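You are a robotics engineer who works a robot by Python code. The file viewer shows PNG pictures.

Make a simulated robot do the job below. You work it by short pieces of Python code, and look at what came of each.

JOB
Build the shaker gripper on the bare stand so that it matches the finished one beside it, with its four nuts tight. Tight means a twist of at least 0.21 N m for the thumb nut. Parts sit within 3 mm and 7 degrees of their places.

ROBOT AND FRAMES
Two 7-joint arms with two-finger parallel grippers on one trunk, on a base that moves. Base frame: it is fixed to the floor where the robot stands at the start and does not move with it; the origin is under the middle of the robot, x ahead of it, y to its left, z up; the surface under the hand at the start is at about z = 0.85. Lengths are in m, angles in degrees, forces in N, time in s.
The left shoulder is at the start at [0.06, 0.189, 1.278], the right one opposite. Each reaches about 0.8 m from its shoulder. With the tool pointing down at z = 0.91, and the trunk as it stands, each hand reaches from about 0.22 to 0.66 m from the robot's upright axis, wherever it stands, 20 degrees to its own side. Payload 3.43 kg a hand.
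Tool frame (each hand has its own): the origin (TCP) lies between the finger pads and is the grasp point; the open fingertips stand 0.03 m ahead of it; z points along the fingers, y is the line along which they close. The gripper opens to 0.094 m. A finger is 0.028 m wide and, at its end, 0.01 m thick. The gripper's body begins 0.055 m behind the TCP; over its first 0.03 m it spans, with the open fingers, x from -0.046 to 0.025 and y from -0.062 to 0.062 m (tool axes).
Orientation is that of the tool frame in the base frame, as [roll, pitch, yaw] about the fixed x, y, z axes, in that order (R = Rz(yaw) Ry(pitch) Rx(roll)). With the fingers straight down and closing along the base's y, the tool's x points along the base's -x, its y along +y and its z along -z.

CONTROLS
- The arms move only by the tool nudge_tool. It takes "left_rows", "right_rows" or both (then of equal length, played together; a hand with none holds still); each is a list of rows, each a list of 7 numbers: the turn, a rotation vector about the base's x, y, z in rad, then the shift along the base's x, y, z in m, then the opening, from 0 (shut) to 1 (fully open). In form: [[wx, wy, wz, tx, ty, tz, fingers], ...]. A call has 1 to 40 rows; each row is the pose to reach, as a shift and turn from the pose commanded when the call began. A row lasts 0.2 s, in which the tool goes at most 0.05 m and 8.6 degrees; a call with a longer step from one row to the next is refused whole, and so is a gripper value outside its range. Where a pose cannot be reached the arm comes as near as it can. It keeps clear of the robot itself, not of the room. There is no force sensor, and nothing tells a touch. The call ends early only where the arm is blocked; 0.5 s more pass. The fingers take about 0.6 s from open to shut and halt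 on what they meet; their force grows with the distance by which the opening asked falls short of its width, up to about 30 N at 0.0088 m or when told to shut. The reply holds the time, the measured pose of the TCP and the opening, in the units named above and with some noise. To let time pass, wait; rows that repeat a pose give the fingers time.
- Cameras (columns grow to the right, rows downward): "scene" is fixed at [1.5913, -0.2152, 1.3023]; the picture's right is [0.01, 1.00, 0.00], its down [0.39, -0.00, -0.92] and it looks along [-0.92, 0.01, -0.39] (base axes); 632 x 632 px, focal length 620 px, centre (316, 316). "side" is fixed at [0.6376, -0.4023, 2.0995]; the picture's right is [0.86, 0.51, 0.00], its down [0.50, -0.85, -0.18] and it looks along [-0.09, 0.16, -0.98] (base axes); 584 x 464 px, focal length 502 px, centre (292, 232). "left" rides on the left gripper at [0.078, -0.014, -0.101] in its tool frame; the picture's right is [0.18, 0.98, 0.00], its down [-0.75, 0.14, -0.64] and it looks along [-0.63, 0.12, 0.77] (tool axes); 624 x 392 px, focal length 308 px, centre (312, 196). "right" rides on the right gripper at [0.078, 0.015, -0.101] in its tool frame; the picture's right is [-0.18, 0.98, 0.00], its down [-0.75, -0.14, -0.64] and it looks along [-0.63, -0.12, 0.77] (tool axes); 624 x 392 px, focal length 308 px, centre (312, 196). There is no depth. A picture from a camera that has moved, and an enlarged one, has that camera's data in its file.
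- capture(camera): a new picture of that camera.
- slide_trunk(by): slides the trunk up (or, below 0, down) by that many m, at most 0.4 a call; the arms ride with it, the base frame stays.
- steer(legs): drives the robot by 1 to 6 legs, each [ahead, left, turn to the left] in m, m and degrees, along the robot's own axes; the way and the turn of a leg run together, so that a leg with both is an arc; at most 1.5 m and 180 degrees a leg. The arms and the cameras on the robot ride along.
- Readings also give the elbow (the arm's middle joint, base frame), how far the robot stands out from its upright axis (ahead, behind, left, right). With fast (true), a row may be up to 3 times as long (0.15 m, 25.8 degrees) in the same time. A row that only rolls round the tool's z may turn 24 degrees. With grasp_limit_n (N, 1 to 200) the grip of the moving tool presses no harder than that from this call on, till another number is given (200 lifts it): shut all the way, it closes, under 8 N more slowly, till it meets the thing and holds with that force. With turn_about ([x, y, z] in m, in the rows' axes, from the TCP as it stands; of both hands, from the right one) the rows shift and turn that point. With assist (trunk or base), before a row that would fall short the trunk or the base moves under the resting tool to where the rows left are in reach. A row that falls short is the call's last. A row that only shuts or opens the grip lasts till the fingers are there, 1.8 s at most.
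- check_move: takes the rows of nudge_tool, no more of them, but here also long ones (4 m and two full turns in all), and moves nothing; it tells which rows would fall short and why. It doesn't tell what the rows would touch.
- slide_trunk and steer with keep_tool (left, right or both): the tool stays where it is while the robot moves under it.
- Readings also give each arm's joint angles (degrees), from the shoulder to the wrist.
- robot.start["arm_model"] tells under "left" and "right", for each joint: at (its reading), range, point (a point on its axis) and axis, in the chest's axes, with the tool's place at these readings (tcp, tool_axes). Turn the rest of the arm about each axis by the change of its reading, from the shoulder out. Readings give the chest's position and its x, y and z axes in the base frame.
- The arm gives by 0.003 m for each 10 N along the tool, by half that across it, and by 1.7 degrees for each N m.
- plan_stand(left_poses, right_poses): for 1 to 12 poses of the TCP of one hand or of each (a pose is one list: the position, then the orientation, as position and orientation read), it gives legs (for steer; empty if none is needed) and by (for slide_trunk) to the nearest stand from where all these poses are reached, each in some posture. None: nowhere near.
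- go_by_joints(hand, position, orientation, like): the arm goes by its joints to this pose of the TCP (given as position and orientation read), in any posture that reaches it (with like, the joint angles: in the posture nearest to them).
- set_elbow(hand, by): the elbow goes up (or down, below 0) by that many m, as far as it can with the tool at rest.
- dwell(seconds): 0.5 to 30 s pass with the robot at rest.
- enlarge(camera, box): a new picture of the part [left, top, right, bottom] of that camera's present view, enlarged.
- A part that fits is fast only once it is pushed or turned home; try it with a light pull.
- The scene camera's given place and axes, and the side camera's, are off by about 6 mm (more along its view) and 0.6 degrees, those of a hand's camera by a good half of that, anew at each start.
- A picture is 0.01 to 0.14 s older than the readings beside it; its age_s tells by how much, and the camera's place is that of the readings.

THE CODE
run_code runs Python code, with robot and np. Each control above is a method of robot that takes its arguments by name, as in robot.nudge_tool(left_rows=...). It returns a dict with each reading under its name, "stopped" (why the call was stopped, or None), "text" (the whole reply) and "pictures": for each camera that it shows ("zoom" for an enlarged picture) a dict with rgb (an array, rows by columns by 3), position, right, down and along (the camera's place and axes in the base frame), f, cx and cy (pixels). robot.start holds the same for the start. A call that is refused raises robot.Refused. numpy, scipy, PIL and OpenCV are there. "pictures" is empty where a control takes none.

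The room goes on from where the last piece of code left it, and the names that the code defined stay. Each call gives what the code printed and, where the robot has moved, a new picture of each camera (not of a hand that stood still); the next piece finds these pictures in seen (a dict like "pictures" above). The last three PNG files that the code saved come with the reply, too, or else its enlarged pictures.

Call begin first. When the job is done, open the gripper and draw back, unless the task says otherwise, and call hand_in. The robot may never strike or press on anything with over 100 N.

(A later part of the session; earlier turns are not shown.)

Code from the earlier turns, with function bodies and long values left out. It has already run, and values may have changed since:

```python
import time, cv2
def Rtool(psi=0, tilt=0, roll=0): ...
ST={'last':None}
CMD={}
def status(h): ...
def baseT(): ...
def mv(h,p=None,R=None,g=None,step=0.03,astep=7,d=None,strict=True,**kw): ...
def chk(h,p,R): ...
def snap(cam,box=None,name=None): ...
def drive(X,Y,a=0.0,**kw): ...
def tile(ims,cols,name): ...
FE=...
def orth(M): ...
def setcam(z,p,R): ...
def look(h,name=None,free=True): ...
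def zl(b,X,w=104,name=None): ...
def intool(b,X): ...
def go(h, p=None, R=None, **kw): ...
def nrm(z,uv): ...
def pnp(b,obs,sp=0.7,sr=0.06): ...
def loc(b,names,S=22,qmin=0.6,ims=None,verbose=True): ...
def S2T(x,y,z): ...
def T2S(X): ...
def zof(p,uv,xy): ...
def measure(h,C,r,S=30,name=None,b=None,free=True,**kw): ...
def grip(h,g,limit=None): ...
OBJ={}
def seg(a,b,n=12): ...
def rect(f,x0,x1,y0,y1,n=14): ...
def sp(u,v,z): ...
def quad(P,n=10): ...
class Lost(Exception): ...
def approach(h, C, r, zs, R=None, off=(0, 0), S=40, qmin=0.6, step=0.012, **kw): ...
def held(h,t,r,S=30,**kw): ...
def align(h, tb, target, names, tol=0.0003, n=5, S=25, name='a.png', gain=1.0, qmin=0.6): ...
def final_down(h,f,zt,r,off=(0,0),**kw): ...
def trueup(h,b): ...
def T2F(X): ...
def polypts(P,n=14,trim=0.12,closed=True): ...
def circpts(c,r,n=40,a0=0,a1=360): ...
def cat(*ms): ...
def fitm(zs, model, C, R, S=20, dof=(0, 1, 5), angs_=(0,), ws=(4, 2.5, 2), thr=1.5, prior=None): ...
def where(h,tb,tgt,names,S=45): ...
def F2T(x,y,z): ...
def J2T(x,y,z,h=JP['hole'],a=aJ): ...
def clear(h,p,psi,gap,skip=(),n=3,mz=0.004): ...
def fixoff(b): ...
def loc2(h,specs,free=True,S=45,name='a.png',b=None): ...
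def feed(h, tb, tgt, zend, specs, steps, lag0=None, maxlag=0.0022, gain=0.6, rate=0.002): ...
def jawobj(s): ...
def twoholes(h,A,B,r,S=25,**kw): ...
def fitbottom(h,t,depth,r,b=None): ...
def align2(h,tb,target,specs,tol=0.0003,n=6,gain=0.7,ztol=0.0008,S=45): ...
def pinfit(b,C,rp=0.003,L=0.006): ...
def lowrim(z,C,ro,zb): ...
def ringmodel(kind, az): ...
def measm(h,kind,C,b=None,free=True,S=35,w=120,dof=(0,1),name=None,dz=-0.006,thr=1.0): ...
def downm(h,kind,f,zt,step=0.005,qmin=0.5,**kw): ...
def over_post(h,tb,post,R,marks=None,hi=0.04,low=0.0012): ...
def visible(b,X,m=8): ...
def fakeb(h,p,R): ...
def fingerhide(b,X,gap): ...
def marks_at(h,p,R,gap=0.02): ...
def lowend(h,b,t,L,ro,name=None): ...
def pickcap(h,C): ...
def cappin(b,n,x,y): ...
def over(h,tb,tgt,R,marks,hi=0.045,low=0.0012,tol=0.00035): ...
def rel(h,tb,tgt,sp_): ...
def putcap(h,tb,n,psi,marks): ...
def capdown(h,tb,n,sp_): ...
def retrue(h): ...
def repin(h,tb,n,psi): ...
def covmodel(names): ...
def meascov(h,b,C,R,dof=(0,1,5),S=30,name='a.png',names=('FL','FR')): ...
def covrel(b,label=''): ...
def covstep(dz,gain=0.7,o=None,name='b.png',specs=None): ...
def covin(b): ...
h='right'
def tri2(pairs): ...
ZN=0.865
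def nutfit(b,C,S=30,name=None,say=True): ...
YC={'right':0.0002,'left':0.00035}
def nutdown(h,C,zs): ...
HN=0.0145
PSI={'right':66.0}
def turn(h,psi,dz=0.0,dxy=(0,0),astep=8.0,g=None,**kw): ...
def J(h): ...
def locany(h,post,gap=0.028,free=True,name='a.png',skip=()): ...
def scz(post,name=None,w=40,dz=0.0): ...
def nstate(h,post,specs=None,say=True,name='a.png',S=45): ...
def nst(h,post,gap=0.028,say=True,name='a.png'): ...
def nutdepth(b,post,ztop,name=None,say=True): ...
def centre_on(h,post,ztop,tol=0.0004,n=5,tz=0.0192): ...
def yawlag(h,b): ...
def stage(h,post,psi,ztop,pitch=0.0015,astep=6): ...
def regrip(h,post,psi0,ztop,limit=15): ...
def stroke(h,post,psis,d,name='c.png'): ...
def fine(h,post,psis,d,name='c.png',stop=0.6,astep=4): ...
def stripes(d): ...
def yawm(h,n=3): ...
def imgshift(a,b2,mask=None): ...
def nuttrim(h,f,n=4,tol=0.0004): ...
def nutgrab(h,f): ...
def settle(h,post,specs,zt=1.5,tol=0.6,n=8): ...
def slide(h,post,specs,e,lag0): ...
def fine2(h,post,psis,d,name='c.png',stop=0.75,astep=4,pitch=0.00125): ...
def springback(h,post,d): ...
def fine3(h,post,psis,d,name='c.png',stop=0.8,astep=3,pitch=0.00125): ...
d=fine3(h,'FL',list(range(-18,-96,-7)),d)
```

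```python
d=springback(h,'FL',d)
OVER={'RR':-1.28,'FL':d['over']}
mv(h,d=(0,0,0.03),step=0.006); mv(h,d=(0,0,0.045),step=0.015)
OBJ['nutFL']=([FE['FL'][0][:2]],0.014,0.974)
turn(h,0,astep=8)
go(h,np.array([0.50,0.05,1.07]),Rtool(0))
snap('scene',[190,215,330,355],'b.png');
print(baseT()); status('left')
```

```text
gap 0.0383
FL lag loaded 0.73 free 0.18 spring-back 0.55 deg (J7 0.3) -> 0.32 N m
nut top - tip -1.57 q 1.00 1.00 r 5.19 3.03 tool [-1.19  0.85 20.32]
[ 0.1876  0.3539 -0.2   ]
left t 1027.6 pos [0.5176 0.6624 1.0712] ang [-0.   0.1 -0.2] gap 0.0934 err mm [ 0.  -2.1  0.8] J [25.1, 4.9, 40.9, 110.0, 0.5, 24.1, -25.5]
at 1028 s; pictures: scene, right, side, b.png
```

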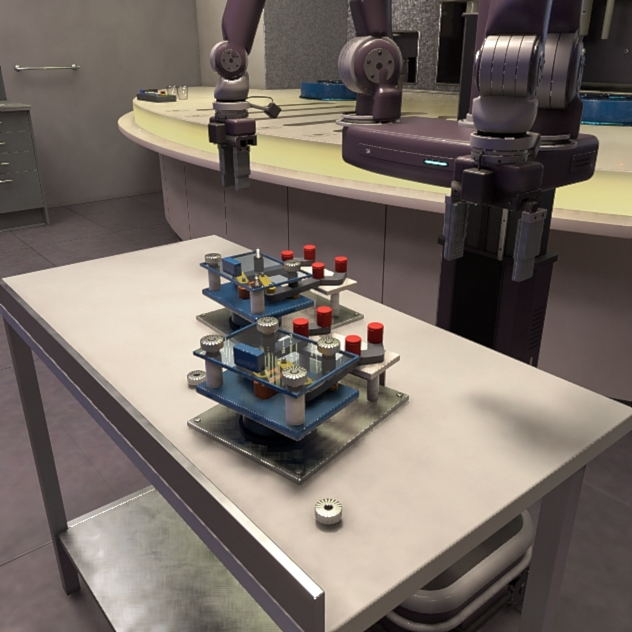

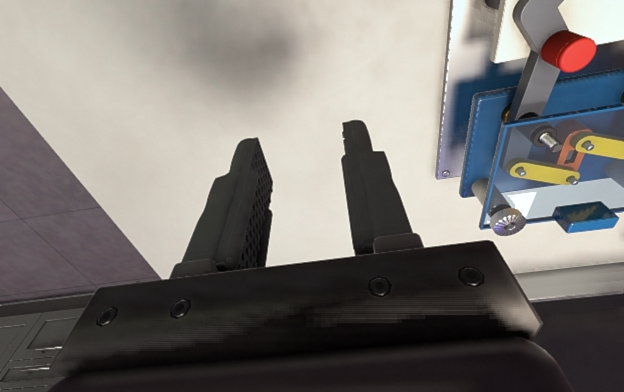

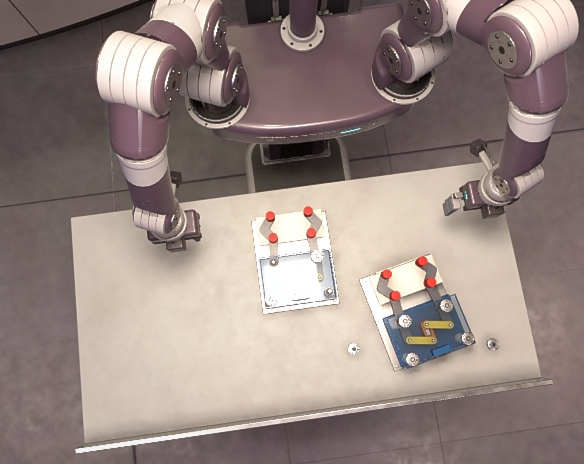

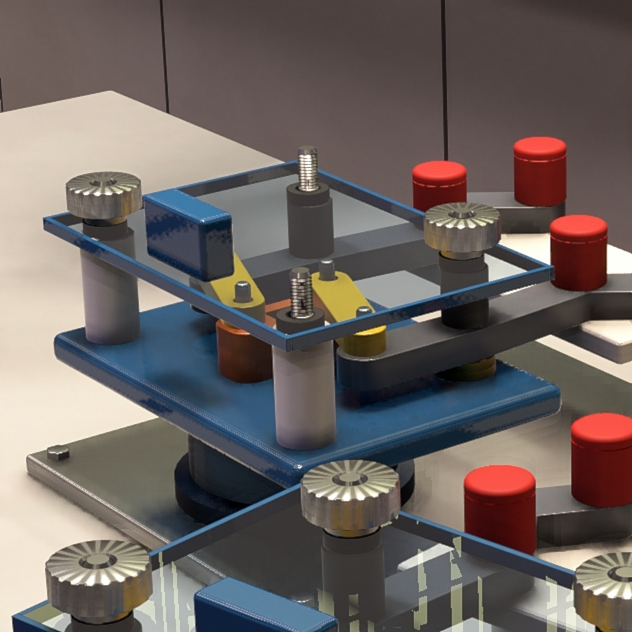

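```python
h='left'
drive(0.28,0.27); retrue('left')
N2=np.array([0.7925,0.386,ZN])
for psi in (0,30,60,90,120,-60,-90):
    print(psi,clear(h,np.r_[N2[:2],0.884],psi,0.047,skip=('nut2',)))
R=Rtool(75)
print(chk(h,np.r_[N2[:2],1.05],R),chk(h,np.r_[N2[:2],0.884],R)); status(h)
```

```text
base [0.2853 0.2659 0.1   ]
0 [(31.4, 'RL', 'cam'), (32.4, 'fin_top', 'body'), (37.8, 'fin_base', 'tip+')]
30 [(31.1, 'fin_top', 'body'), (37.2, 'fin_base', 'tip+'), (41.0, 'fin_top', 'fin+')]
60 [(29.8, 'fin_top', 'box'), (33.6, 'fin_top', 'body'), (40.6, 'fin_base', 'tip+')]
90 [(31.9, 'fin_top', 'box'), (49.6, 'fin_top', 'body'), (52.8, 'fin_base', 'tip+')]
120 [(30.2, 'fin_top', 'box'), (45.2, 'fin_top', 'body'), (49.6, 'fin_base', 'tip-')]
-60 [(-1.0, 'fin_top', 'cam'), (45.2, 'fin_top', 'body'), (49.6, 'fin_base', 'tip+')]
-90 [(-1.0, 'fin_top', 'cam'), (49.6, 'fin_top', 'body'), (52.8, 'fin_base', 'tip-')]
every row is in reach every row is in reach
left t 1029.3 pos [0.6131 0.5791 1.0697] ang [ 0.2 -0.  -0. ] gap 0.0934 err mm [-0.1 -0.3  0.2] J [25.0, 5.0, 40.9, 110.0, 0.4, 24.1, -25.4]
at 1029 s; pictures: scene, right, left, side
```

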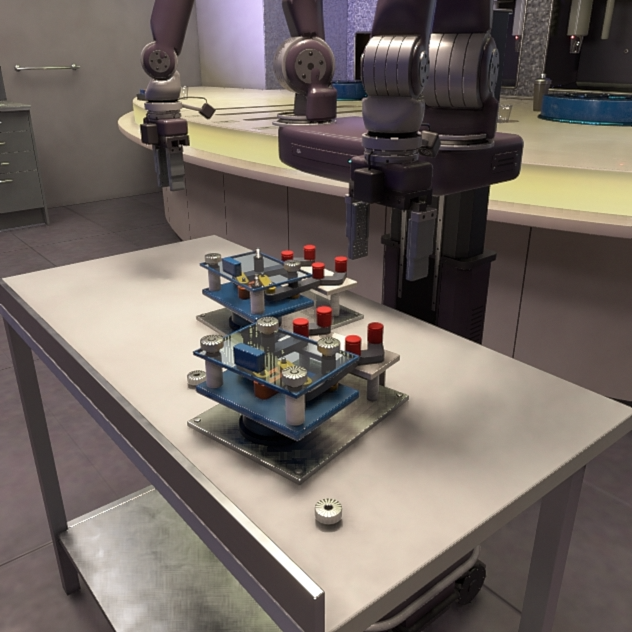

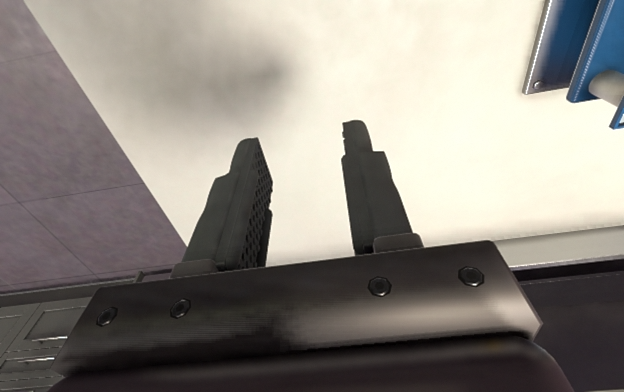

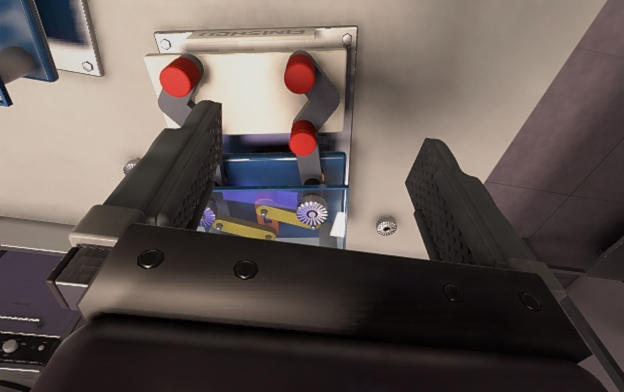

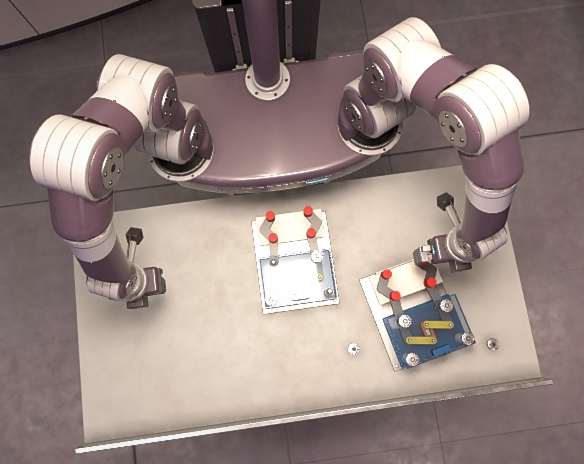

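```python
grip(h,0.5,limit=30)
R=Rtool(90); PSI[h]=90.0
go(h,np.r_[N2[:2],1.06],R)
b=loc2(h,[('FL',None),('FR',None),('RL',None),('RR',None)],name='b.png'); trueup(h,b)
go(h,np.r_[N2[:2],0.95],step=0.012)
b=look(h); f=nutfit(b,N2,S=60,name='a.png')
snap('scene',[130,260,290,420],'c.png');
```

```text
gap 0.047
loc2 ['RL'] [ 0.35  0.57 -0.21  0.   -0.   -0.  ] 0.01 nut C [792.57 386.47 865.  ] r 5.22 q 0.99 rms 0.19 tool [-1.36 -0.12 84.6 ] by r [-1.2  -0.16 84.21]
at 1036 s; pictures: scene, left, side, b.png, a.png, c.png
```

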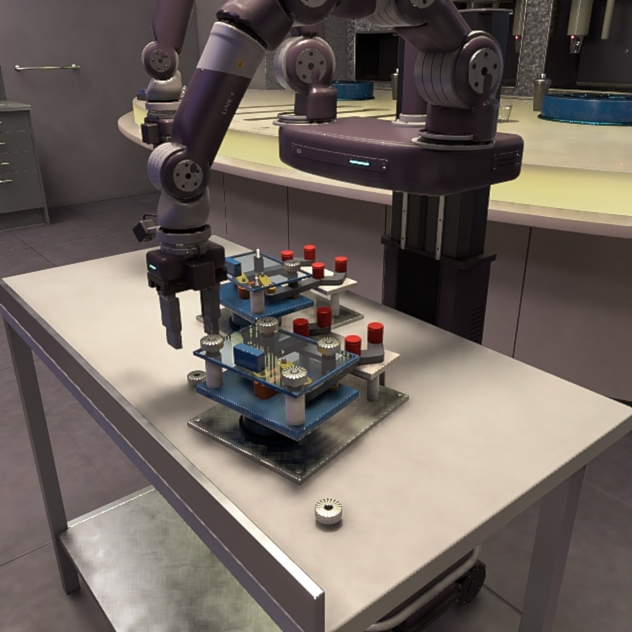

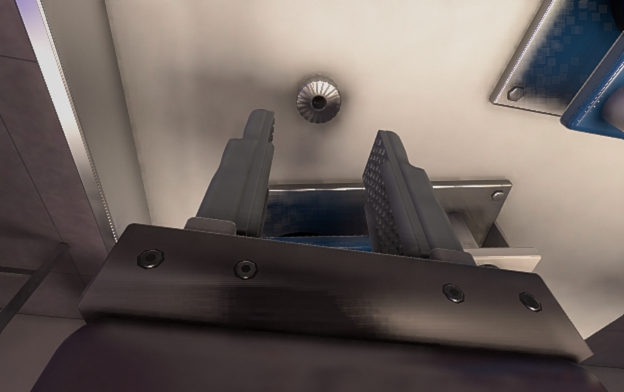

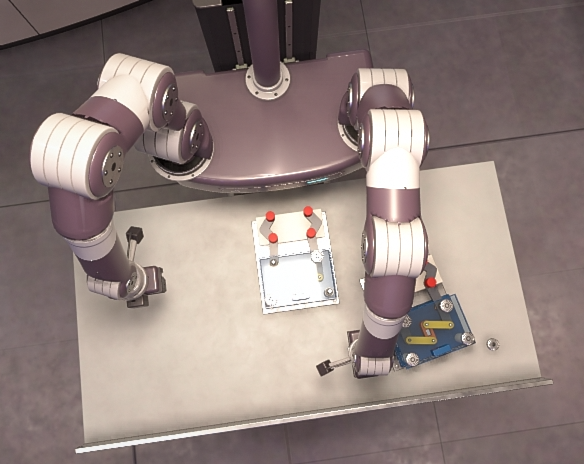

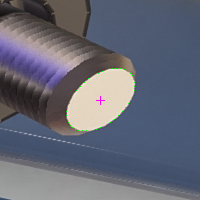

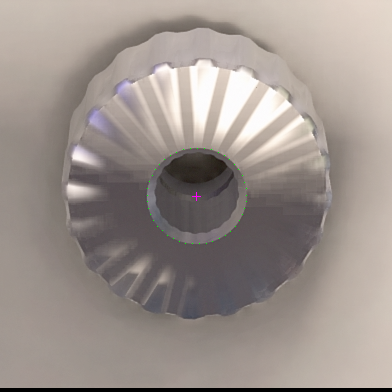

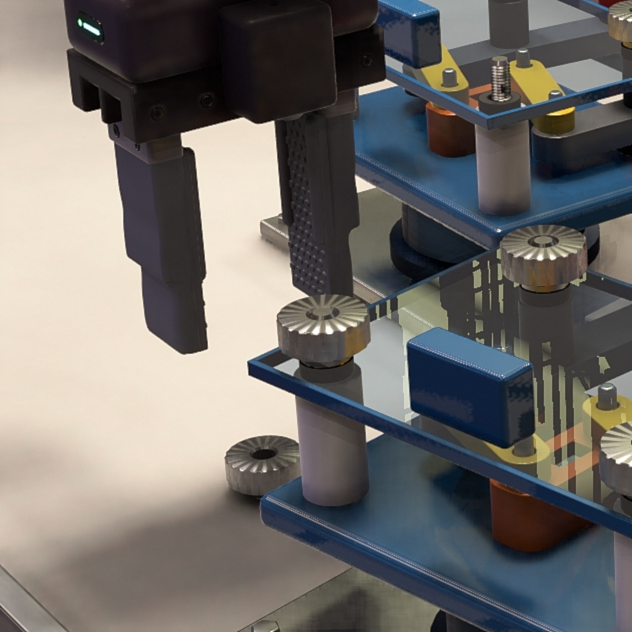

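```python
f=nutdown(h,f['C'],[0.925,0.905,0.892,0.884]); f=nuttrim(h,f); status(h)
snap('scene',[130,260,290,420],'c.png'); snap('side',[320,300,440,396],'b.png');
```

```text
nut C [792.57 386.47 865.  ] r 5.22 q 1.00 rms 0.22 tool [-1.37 -0.12 84.6 ] by r [-1.22 -0.15 84.24]
nut C [792.66 386.8  865.  ] r 5.22 q 0.97 rms 0.22 tool [-0.86  0.03 60.35] by r [-0.58 -0.03 59.74]
nut C [792.38 386.65 865.  ] r 5.24 q 1.00 rms 0.17 tool [ 0.46  0.65 40.25] by r [ 1.01  0.52 39.19]
nut C [792.64 386.23 865.  ] r 5.23 q 0.97 rms 0.21 tool [ 0.32 -0.09 26.34] by r [ 0.66 -0.16 25.76]
nut C [792.89 386.1  865.  ] r 5.21 q 0.99 rms 0.19 tool [ 0.5  -0.06 19.38] by r [ 0.52 -0.06 19.35]
nut C [792.53 386.03 865.  ] r 5.21 q 0.99 rms 0.22 tool [-0.2   0.54 19.4 ] by r [-0.08  0.51 19.2 ]
left t 1040.8 pos [0.7923 0.3859 0.8844] ang [89.9 -0.1  0.1] gap 0.047 err mm [-1.3 -1.  -0.1] J [-9.0, 58.6, 30.9, 62.6, 0.4, 27.7, 98.5]
at 1041 s; pictures: scene, left, side, a.png, c.png, b.png
```

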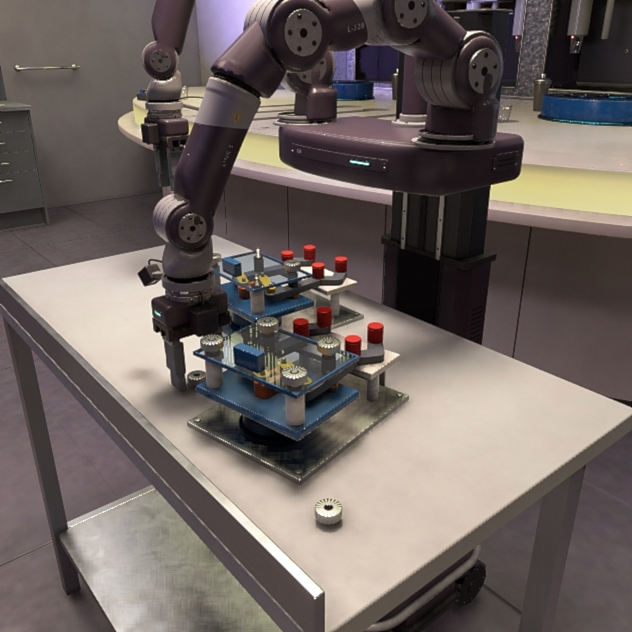

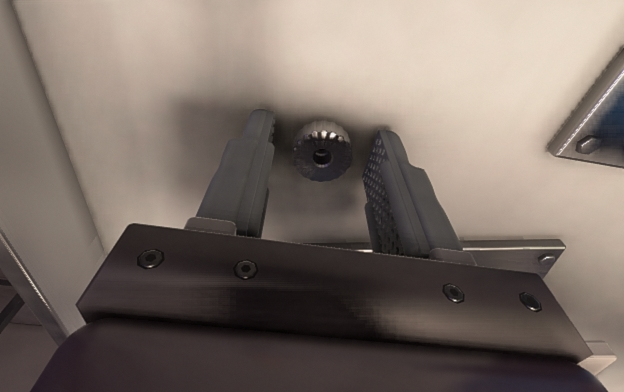

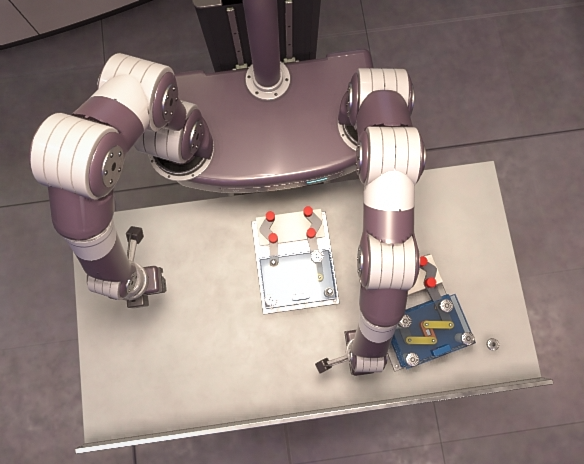

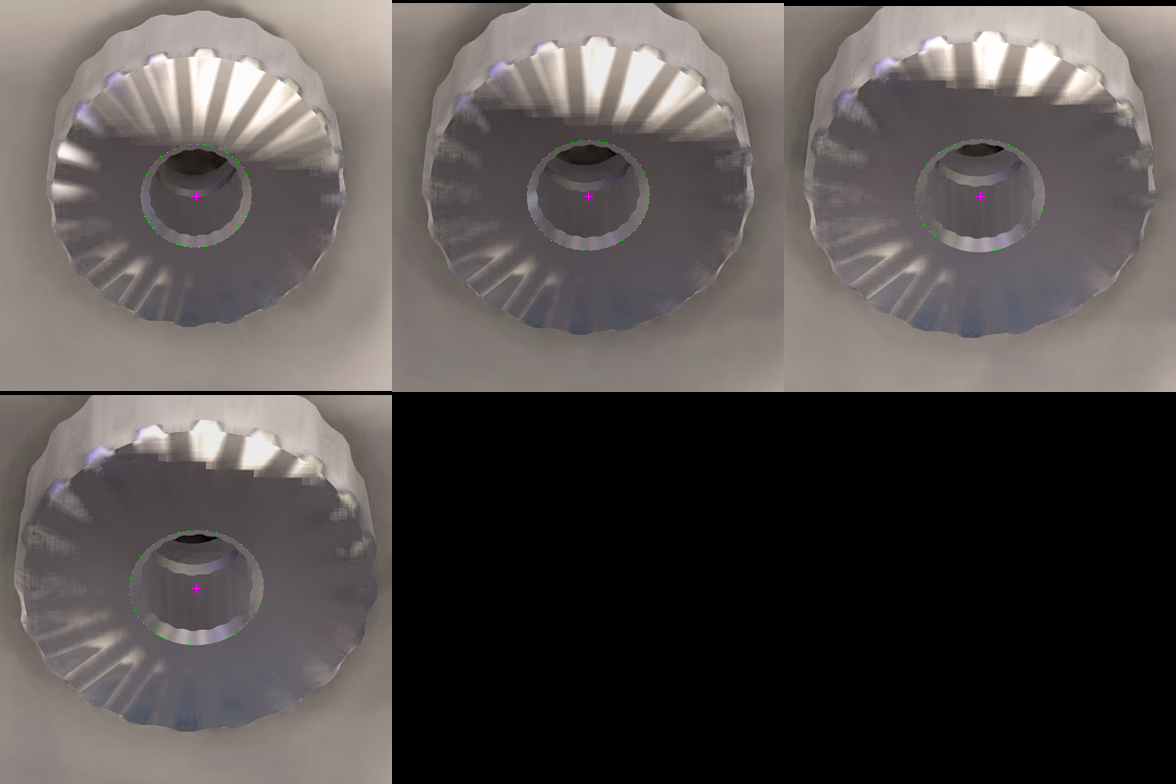

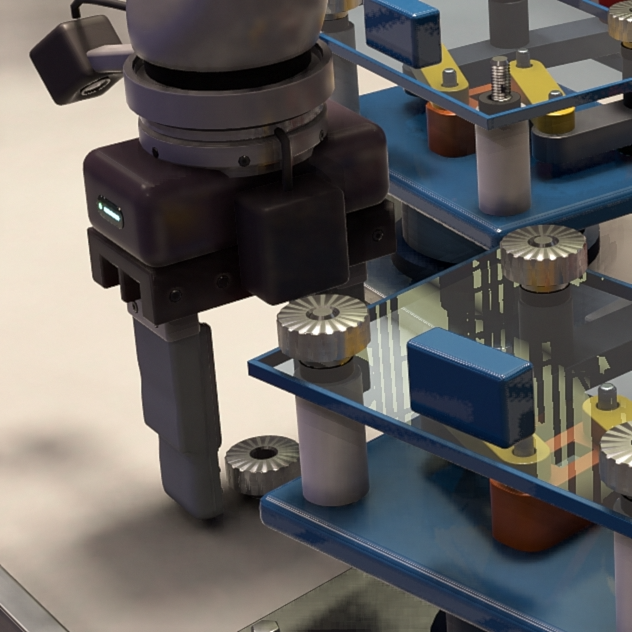

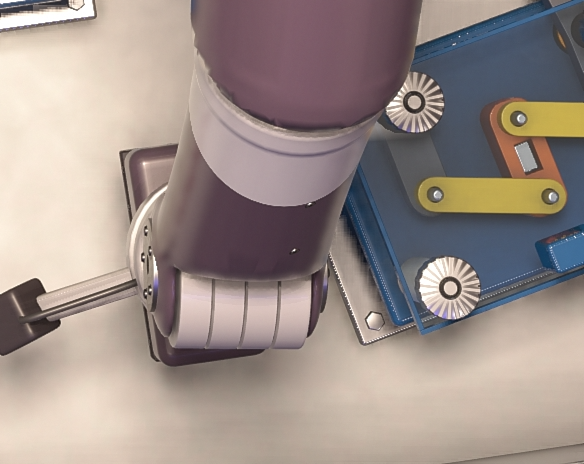

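```python
tN,f=nutgrab(h,f); tb=tN+[0,0,HN]; print(tN*1000)
OBJ.pop('nut2',None)
mv(h,d=(0,0,0.145),step=0.015)
drive(0.19,0.20); retrue('left')
P=FE['FR'][0]
for psi in range(150,-190,-20):
    R=Rtool(psi); print(psi,[n for n in marks_at(h,P-R@tb,R,0.028) if n!='FR'],[n for n in marks_at(h,P-R@tb-[0,0,0.012],R,0.028) if n!='FR'])
status('right'); status('left')
```

```text
gap 0.0322
gap 0.0273
gap 0.0268
nut C [792.74 386.36 865.  ] r 5.23 q 0.94 rms 0.23 tool [-0.42  0.52 19.4 ] by r [-0.03  0.43 18.77]
nut C [793.14 386.36 885.54] r 5.23 q 0.99 rms 0.21 tool [-0.42  0.51 19.4 ] by r [-0.02  0.42 18.76]
[-0.4183  0.5116 19.3993]
base [0.1889 0.2012 0.1   ]
150 ['FL'] ['FL']
130 ['RL'] ['RL']
110 ['RL', 'RR'] ['RL', 'RR']
90 ['RR'] ['RR']
70 ['RR'] ['RR']
50 ['RR'] ['RR']
30 [] []
10 ['FL'] ['FL']
-10 ['FL', 'RL'] ['FL']
-30 ['FL', 'RL'] ['FL', 'RL']
-50 [] []
-70 [] []
-90 ['RR'] ['RR']
-110 ['RR'] ['RR']
-130 ['RR'] ['RR']
-150 ['RR'] ['RR']
-170 ['FL'] ['FL']
right t 1049.8 pos [ 0.5014 -0.1005  1.0688] ang [ 0.3 -0.1  0.1] gap 0.0383 err mm [0. 0. 0.] J [24.4, 3.9, 38.9, 116.1, 0.3, 21.1, -24.9]
left t 1049.8 pos [0.6963 0.319  1.0502] ang [89.9  0.2  0. ] gap 0.0268 err mm [-1.4 -0.   1. ] J [-9.0, 34.8, 28.1, 76.1, -0.3, 41.0, 99.1]
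at 1050 s; pictures: scene, right, left, side, a.png
```

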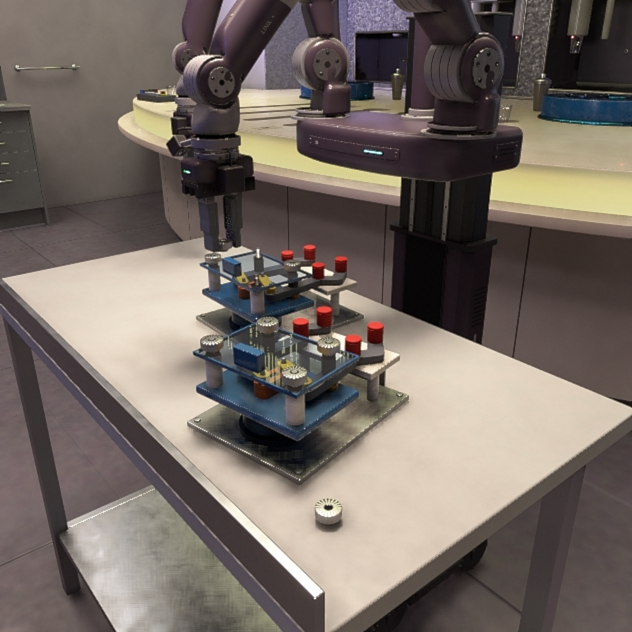

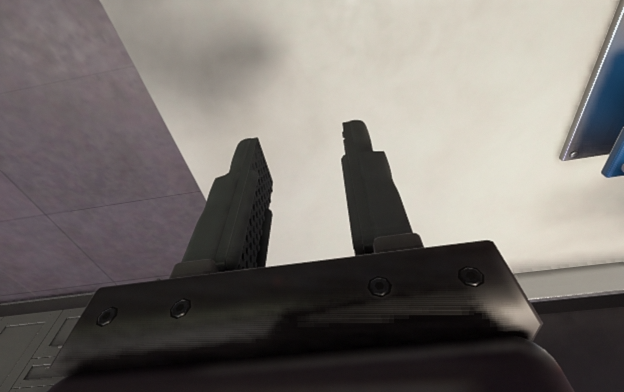

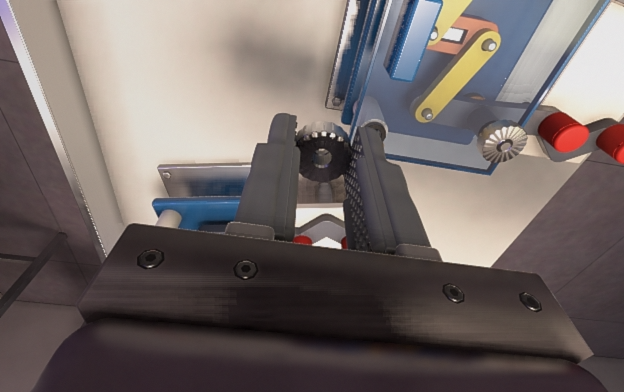

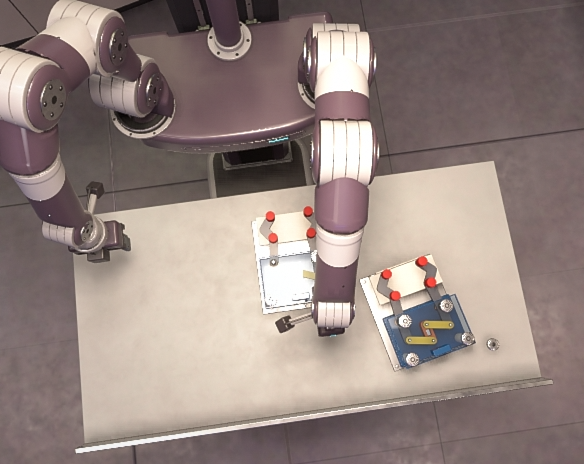

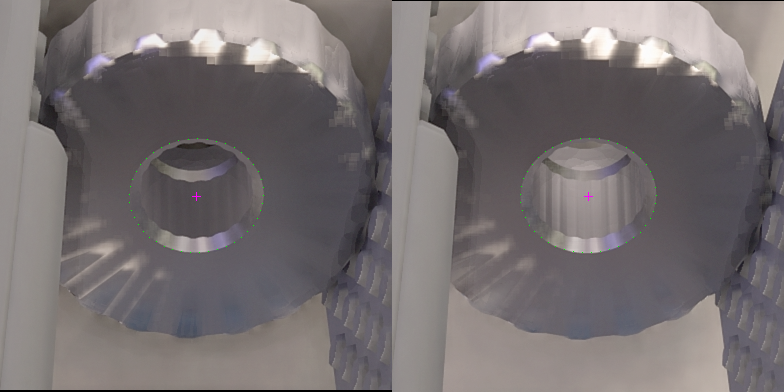

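```python
tN=np.array([-0.0003,0.00049,0.0192]); tb=tN+[0,0,HN]
R=Rtool(-25); PSI[h]=-25.0
go(h,P+[0,0,0.045]-R@tb,R,step=0.015)
b=loc2(h,[('FL',None),('FR',None),('RL',None),('RR',None)],name='b.png'); trueup(h,b)
e=b['tcp']+b['Rt']@tb-P; print(np.round(e*1000,2)); status(h)
SP=[('FL',None),('RL',None)]
mv(h,d=(-e[0],-e[1],0.008-e[2]),step=0.007)
b,e,lag=nstate(h,'FR',SP)
mv(h,d=(-0.7e-3*e[0],-0.7e-3*e[1],(2.2-e[2])*1e-3),step=0.003)
b,e,lag0=settle(h,'FR',SP,zt=1.8)
scz('FR','c.png',50);
```

```text
loc2 ['FL', 'FR', 'RL', 'RR'] [-0.99  0.34  0.22  0.02  0.01 -0.03] 0.06 [-1.54  2.09 44.98]
left t 1054.4 pos [0.5695 0.2268 1.051 ] ang [-24.7  -0.3  -0.3] gap 0.0268 err mm [ 0.7 -0.6 -1. ] J [-27.0, 17.8, 37.0, 96.7, 0.4, 28.7, 1.8]
bottom-tip [ 0.67 -0.1   8.82] true-cmd [ 0.69 -0.08  0.82] ang [-24.72  -0.31  -0.22] J7 1.9 ['FL', 'RL']
bottom-tip [-1.15  0.12  1.61] true-cmd [-0.67  0.02  0.22] ang [-24.72  -0.32  -0.15] J7 2.0 ['FL', 'RL']
bottom-tip [-0.22 -0.46  1.98] true-cmd [-0.32 -0.45  0.51] ang [-24.7   -0.28  -0.23] J7 2.1 ['FL', 'RL']
at 1057 s; pictures: scene, left, side, b.png, a.png, c.png
```

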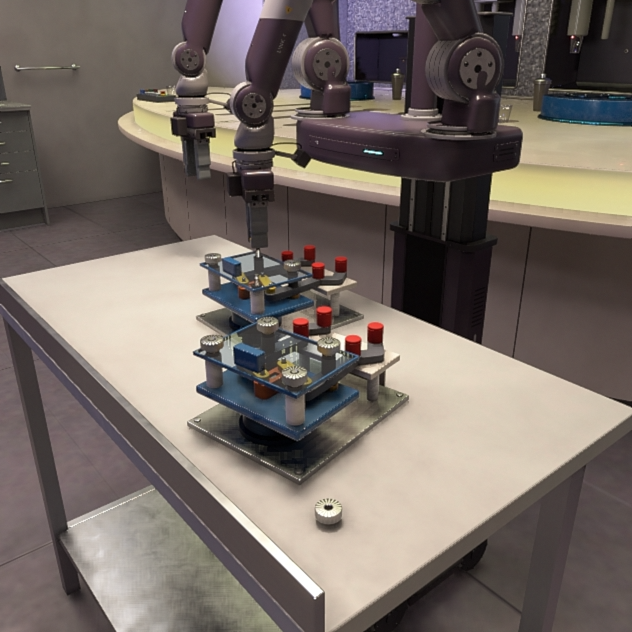

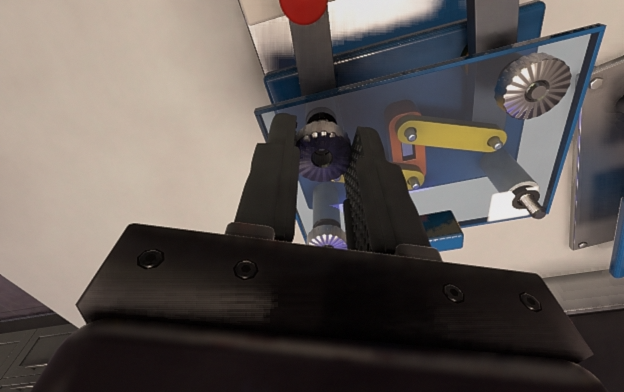

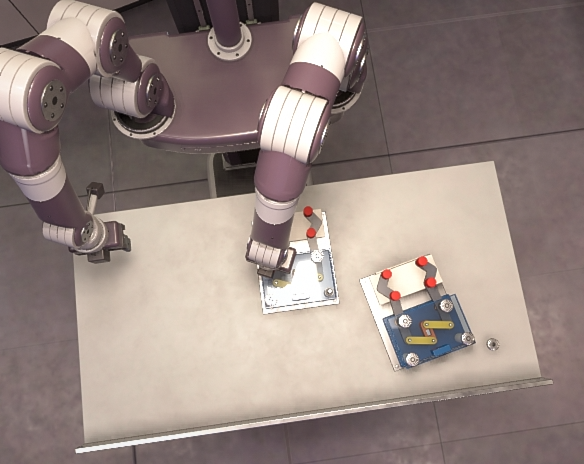

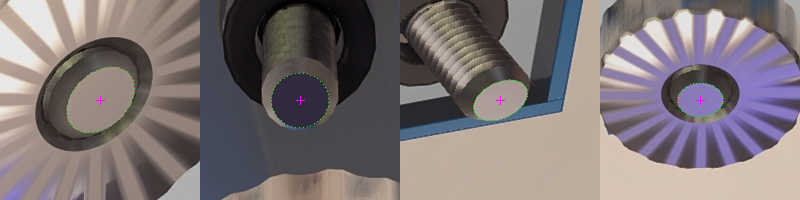

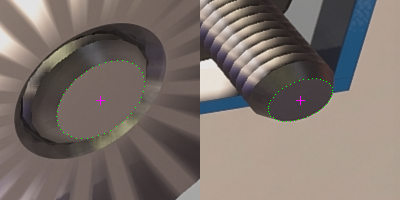

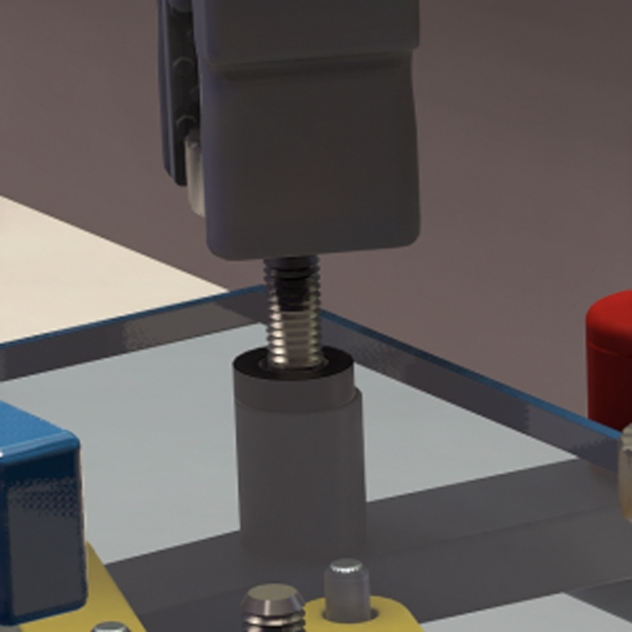

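```python
b,e,lag=slide(h,'FR',SP,e,0.0)
d=nutdepth(b,'FR',(b['tcp']+b['Rt']@tN)[2],name='c.png')
```

```text
bottom-tip [-0.08 -0.79  1.22] true-cmd [-0.26 -1.01  1.25] ang [-24.69  -0.32  -0.25] J7 2.1 ['FL', 'RL']
bottom-tip [-0.18  0.69 -0.42] true-cmd [-0.43  0.06  1.1 ] ang [-24.74  -0.3   -0.2 ] J7 1.8 ['FL', 'RL']
bottom-tip [-0.26 -0.06 -1.63] true-cmd [-0.6  -0.34  1.39] ang [-24.72  -0.29  -0.21] J7 2.0 ['FL', 'RL']
bottom-tip [ 0.03 -0.34 -3.11] true-cmd [-0.4  -0.65  1.42] ang [-24.68  -0.34  -0.24] J7 2.0 ['FL', 'RL']
bottom-tip [ 0.43 -0.61 -5.31] true-cmd [-0.01 -1.09  0.71] ang [-24.71  -0.3   -0.22] J7 2.0 ['FL', 'RL']
bottom-tip [-0.25 -0.21 -6.13] true-cmd [-0.47 -0.99  1.39] ang [-24.72  -0.32  -0.22] J7 2.0 ['FL', 'RL']
bottom-tip [ 0.73  0.3  -7.66] true-cmd [ 0.39 -0.58  1.36] ang [-24.71  -0.33  -0.23] J7 1.7 ['FL', 'RL']
bottom-tip [-0.26  0.03 -9.99] true-cmd [-0.29 -0.7   0.53] ang [-24.69  -0.24  -0.18] J7 2.0 ['FL', 'RL']
bottom-tip [ -0.16  -0.15 -10.87] true-cmd [-0.28 -0.85  0.65] ang [-24.71  -0.3   -0.23] J7 2.0 ['FL', 'RL']
bottom-tip [  0.29   0.07 -12.37] true-cmd [ 0.09 -0.76  0.15] ang [-24.73  -0.33  -0.14] J7 1.8 ['FL', 'RL']
bottom-tip [  0.3    0.14 -12.58] true-cmd [ 0.18 -0.68  0.94] ang [-24.76  -0.24  -0.07] J7 1.9 ['FL', 'RL']
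bottom-tip [  0.31   0.14 -12.56] true-cmd [ 0.33 -0.57  1.96] ang [-24.78  -0.19  -0.11] J7 1.8 ['FL', 'RL']
nut top - tip 2.29 q 0.97 1.00 r 5.19 2.97 tool [ 0.19  0.35 18.85]
at 1065 s; pictures: scene, left, side, a.png, c.png
```

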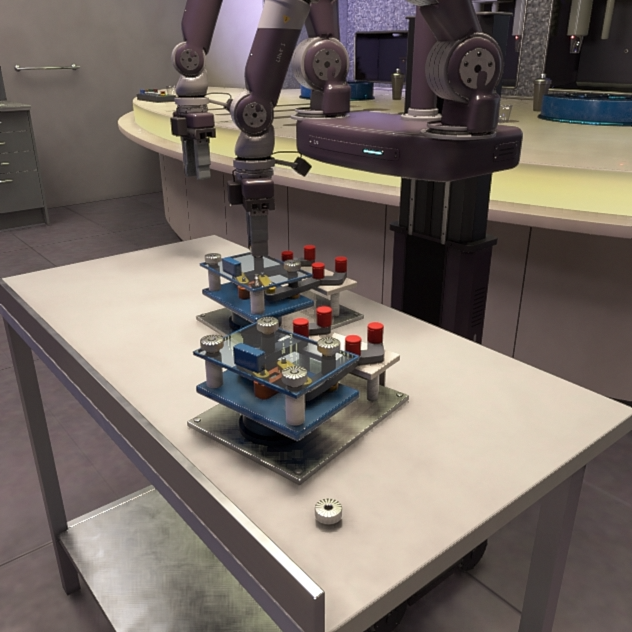

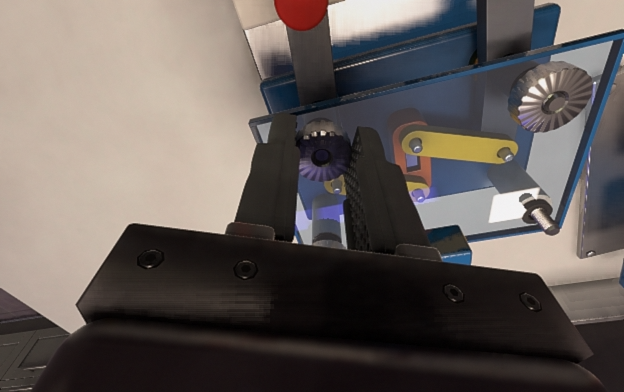

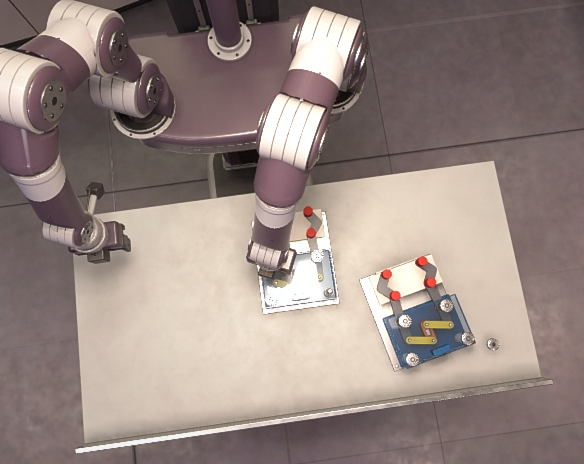

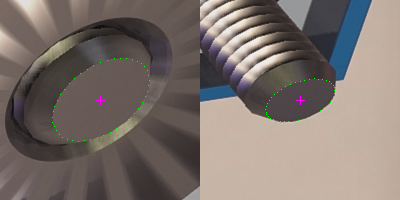

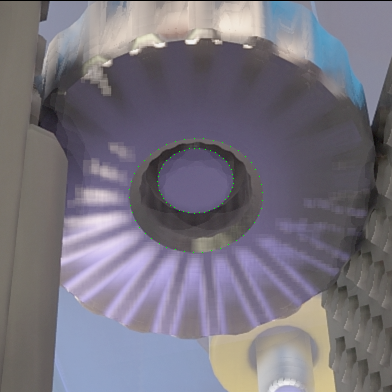

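```python
ims=[]
for psi in (-75,-130,-185):
    d=stage(h,'FR',psi,d['top'],pitch=0.001); ims.append(d['im'])
mv(h,d=(0,0,0.003),step=0.001)
b=look(h,free=False); d=nutdepth(b,'FR',d['top']); ims.append(d['im']); print((b['tcp']-CMD[h][0])*1000)
tile(ims,2,'c.png'); scz('FR','b.png',40,dz=-0.005);
```

```text
psi -75 over 2.14 q 1.00 1.00 tool [ 0.02  0.41 18.67] yawlag -0.33 zlag 1.77 J7 -48.8 gap 0.0269
psi -130 over 1.98 q 0.99 1.00 tool [-0.04  0.42 18.67] yawlag -0.21 zlag 1.77 J7 -103.0 gap 0.0268
psi -185 over 1.78 q 0.93 0.94 tool [-0.12  0.44 18.62] yawlag -0.35 zlag 1.66 J7 -158.6 gap 0.0266
nut top - tip 1.78 q 0.91 0.94 r 5.20 2.96 tool [-0.15  0.45 18.65]
[ 2.574  -1.0787 -1.3033]
at 1073 s; pictures: scene, left, side, c.png, b.png
```

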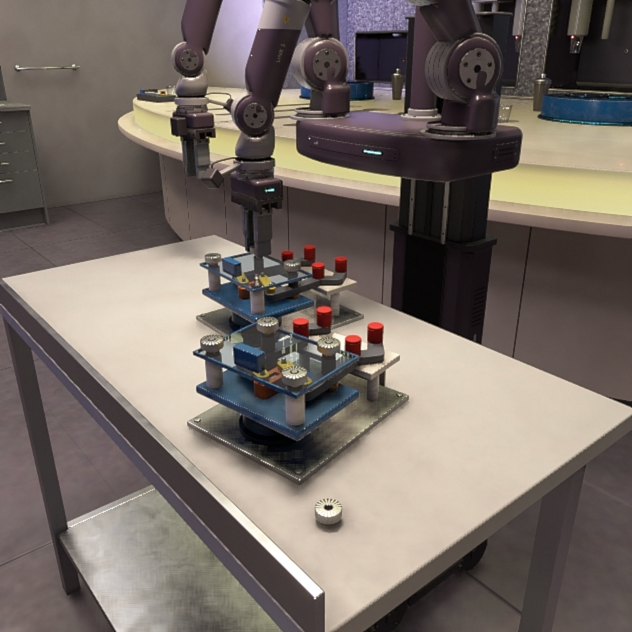

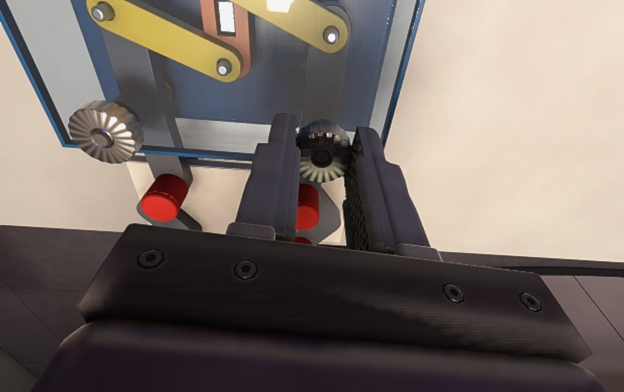

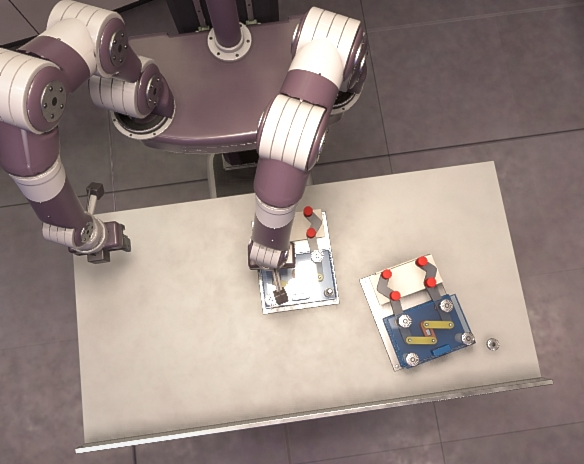

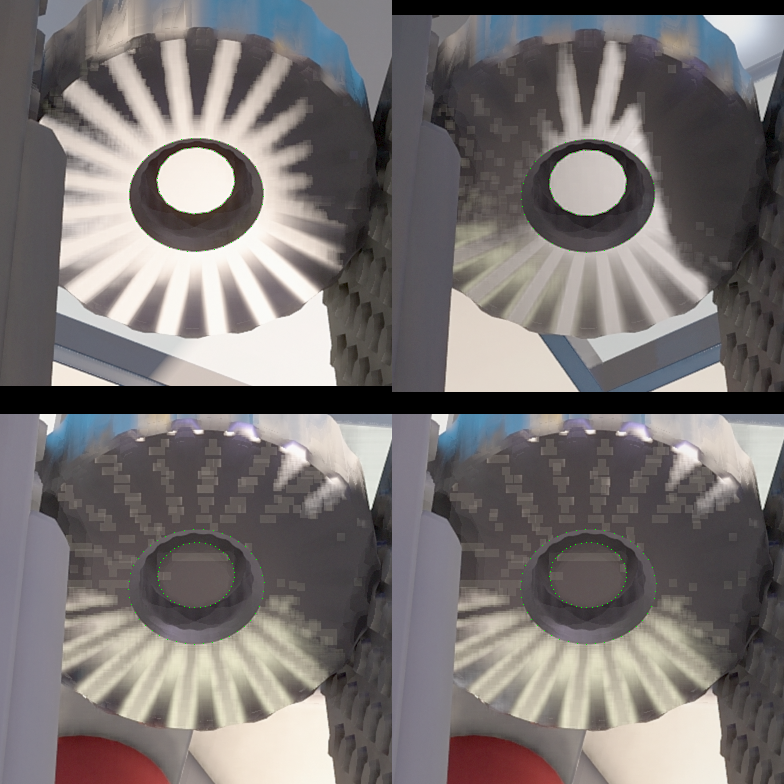

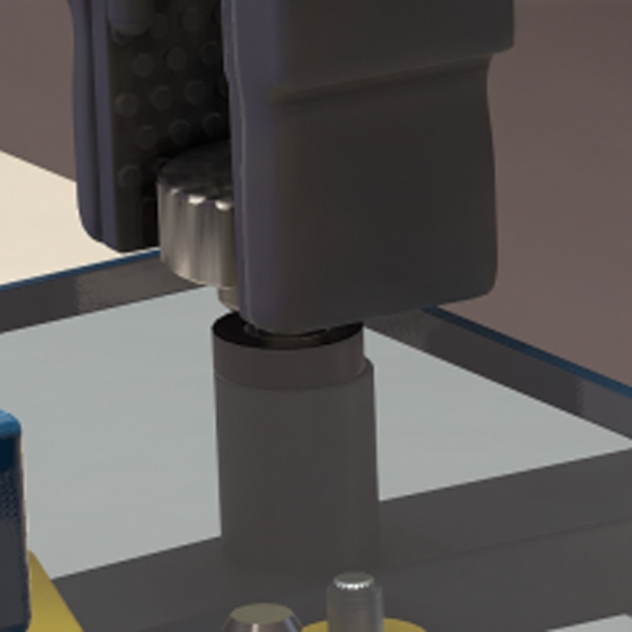

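```python
YC['left']=0.00045
mv(h,d=(0,0,-0.0018),step=0.001)
for k in range(2):
    d=regrip(h,'FR',133,d['top'])
    d=stroke(h,'FR',(133,53,-27,-107,-185),d,name='c.png' if k else 'a.png')
    if d['stalled']: break
scz('FR','b.png',40,dz=-0.005);
```

```text
gap 0.0385
   centre [ 0.13 -0.44 -0.16] over 1.84 q 0.96 0.76
gap 0.0269
psi 133 over 1.83 q 0.98 0.64 tool [-0.22  0.48 18.29] yawlag -0.13 zlag 0.18 J7 159.9 gap 0.0269
psi 53 over 1.52 q 0.98 0.99 tool [ 0.35  0.33 17.37] yawlag -0.19 zlag -0.76 J7 80.6 gap 0.0269
psi -27 over 1.25 q 0.92 1.00 tool [ 0.16  0.4  17.67] yawlag -0.27 zlag -0.46 J7 0.3 gap 0.0269
psi -107 over 0.91 q 0.99 1.00 tool [ 0.53  0.34 17.15] yawlag -0.22 zlag -1.04 J7 -80.3 gap 0.0269
psi -185 over 0.65 q 0.88 1.00 tool [ 0.39  0.34 17.38] yawlag -0.18 zlag -0.80 J7 -158.2 gap 0.0269
gap 0.0389
   centre [ 1.91 -0.3  -2.26] over 0.72 q 0.99 0.78
   centre [ 0.14 -0.83 -0.38] over 0.73 q 1.00 0.87
   centre [-0.59  0.32  1.97] over 0.72 q 0.98 0.87
   centre [-0.02  0.04 -0.98] over 0.70 q 0.97 0.87
gap 0.027
psi 133 over 0.71 q 0.97 0.84 tool [-0.34  0.42 19.3 ] yawlag -0.11 zlag 0.71 J7 160.0 gap 0.0270
psi 53 over 0.42 q 0.98 0.92 tool [-0.16  0.38 19.14] yawlag -0.06 zlag 0.53 J7 80.5 gap 0.0270
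psi -27 over 0.18 q 0.99 1.00 tool [ 0.85  0.48 19.41] yawlag -0.10 zlag 0.86 J7 0.7 gap 0.0267
psi -107 over -0.18 q 0.99 1.00 tool [ 0.8   0.46 19.41] yawlag -0.41 zlag 0.78 J7 -81.2 gap 0.0266
psi -185 over -0.45 q 0.78 0.88 tool [ 1.02  0.35 18.55] yawlag -0.33 zlag -0.08 J7 -158.8 gap 0.0266
at 1118 s; pictures: scene, side, a.png, c.png, b.png
```

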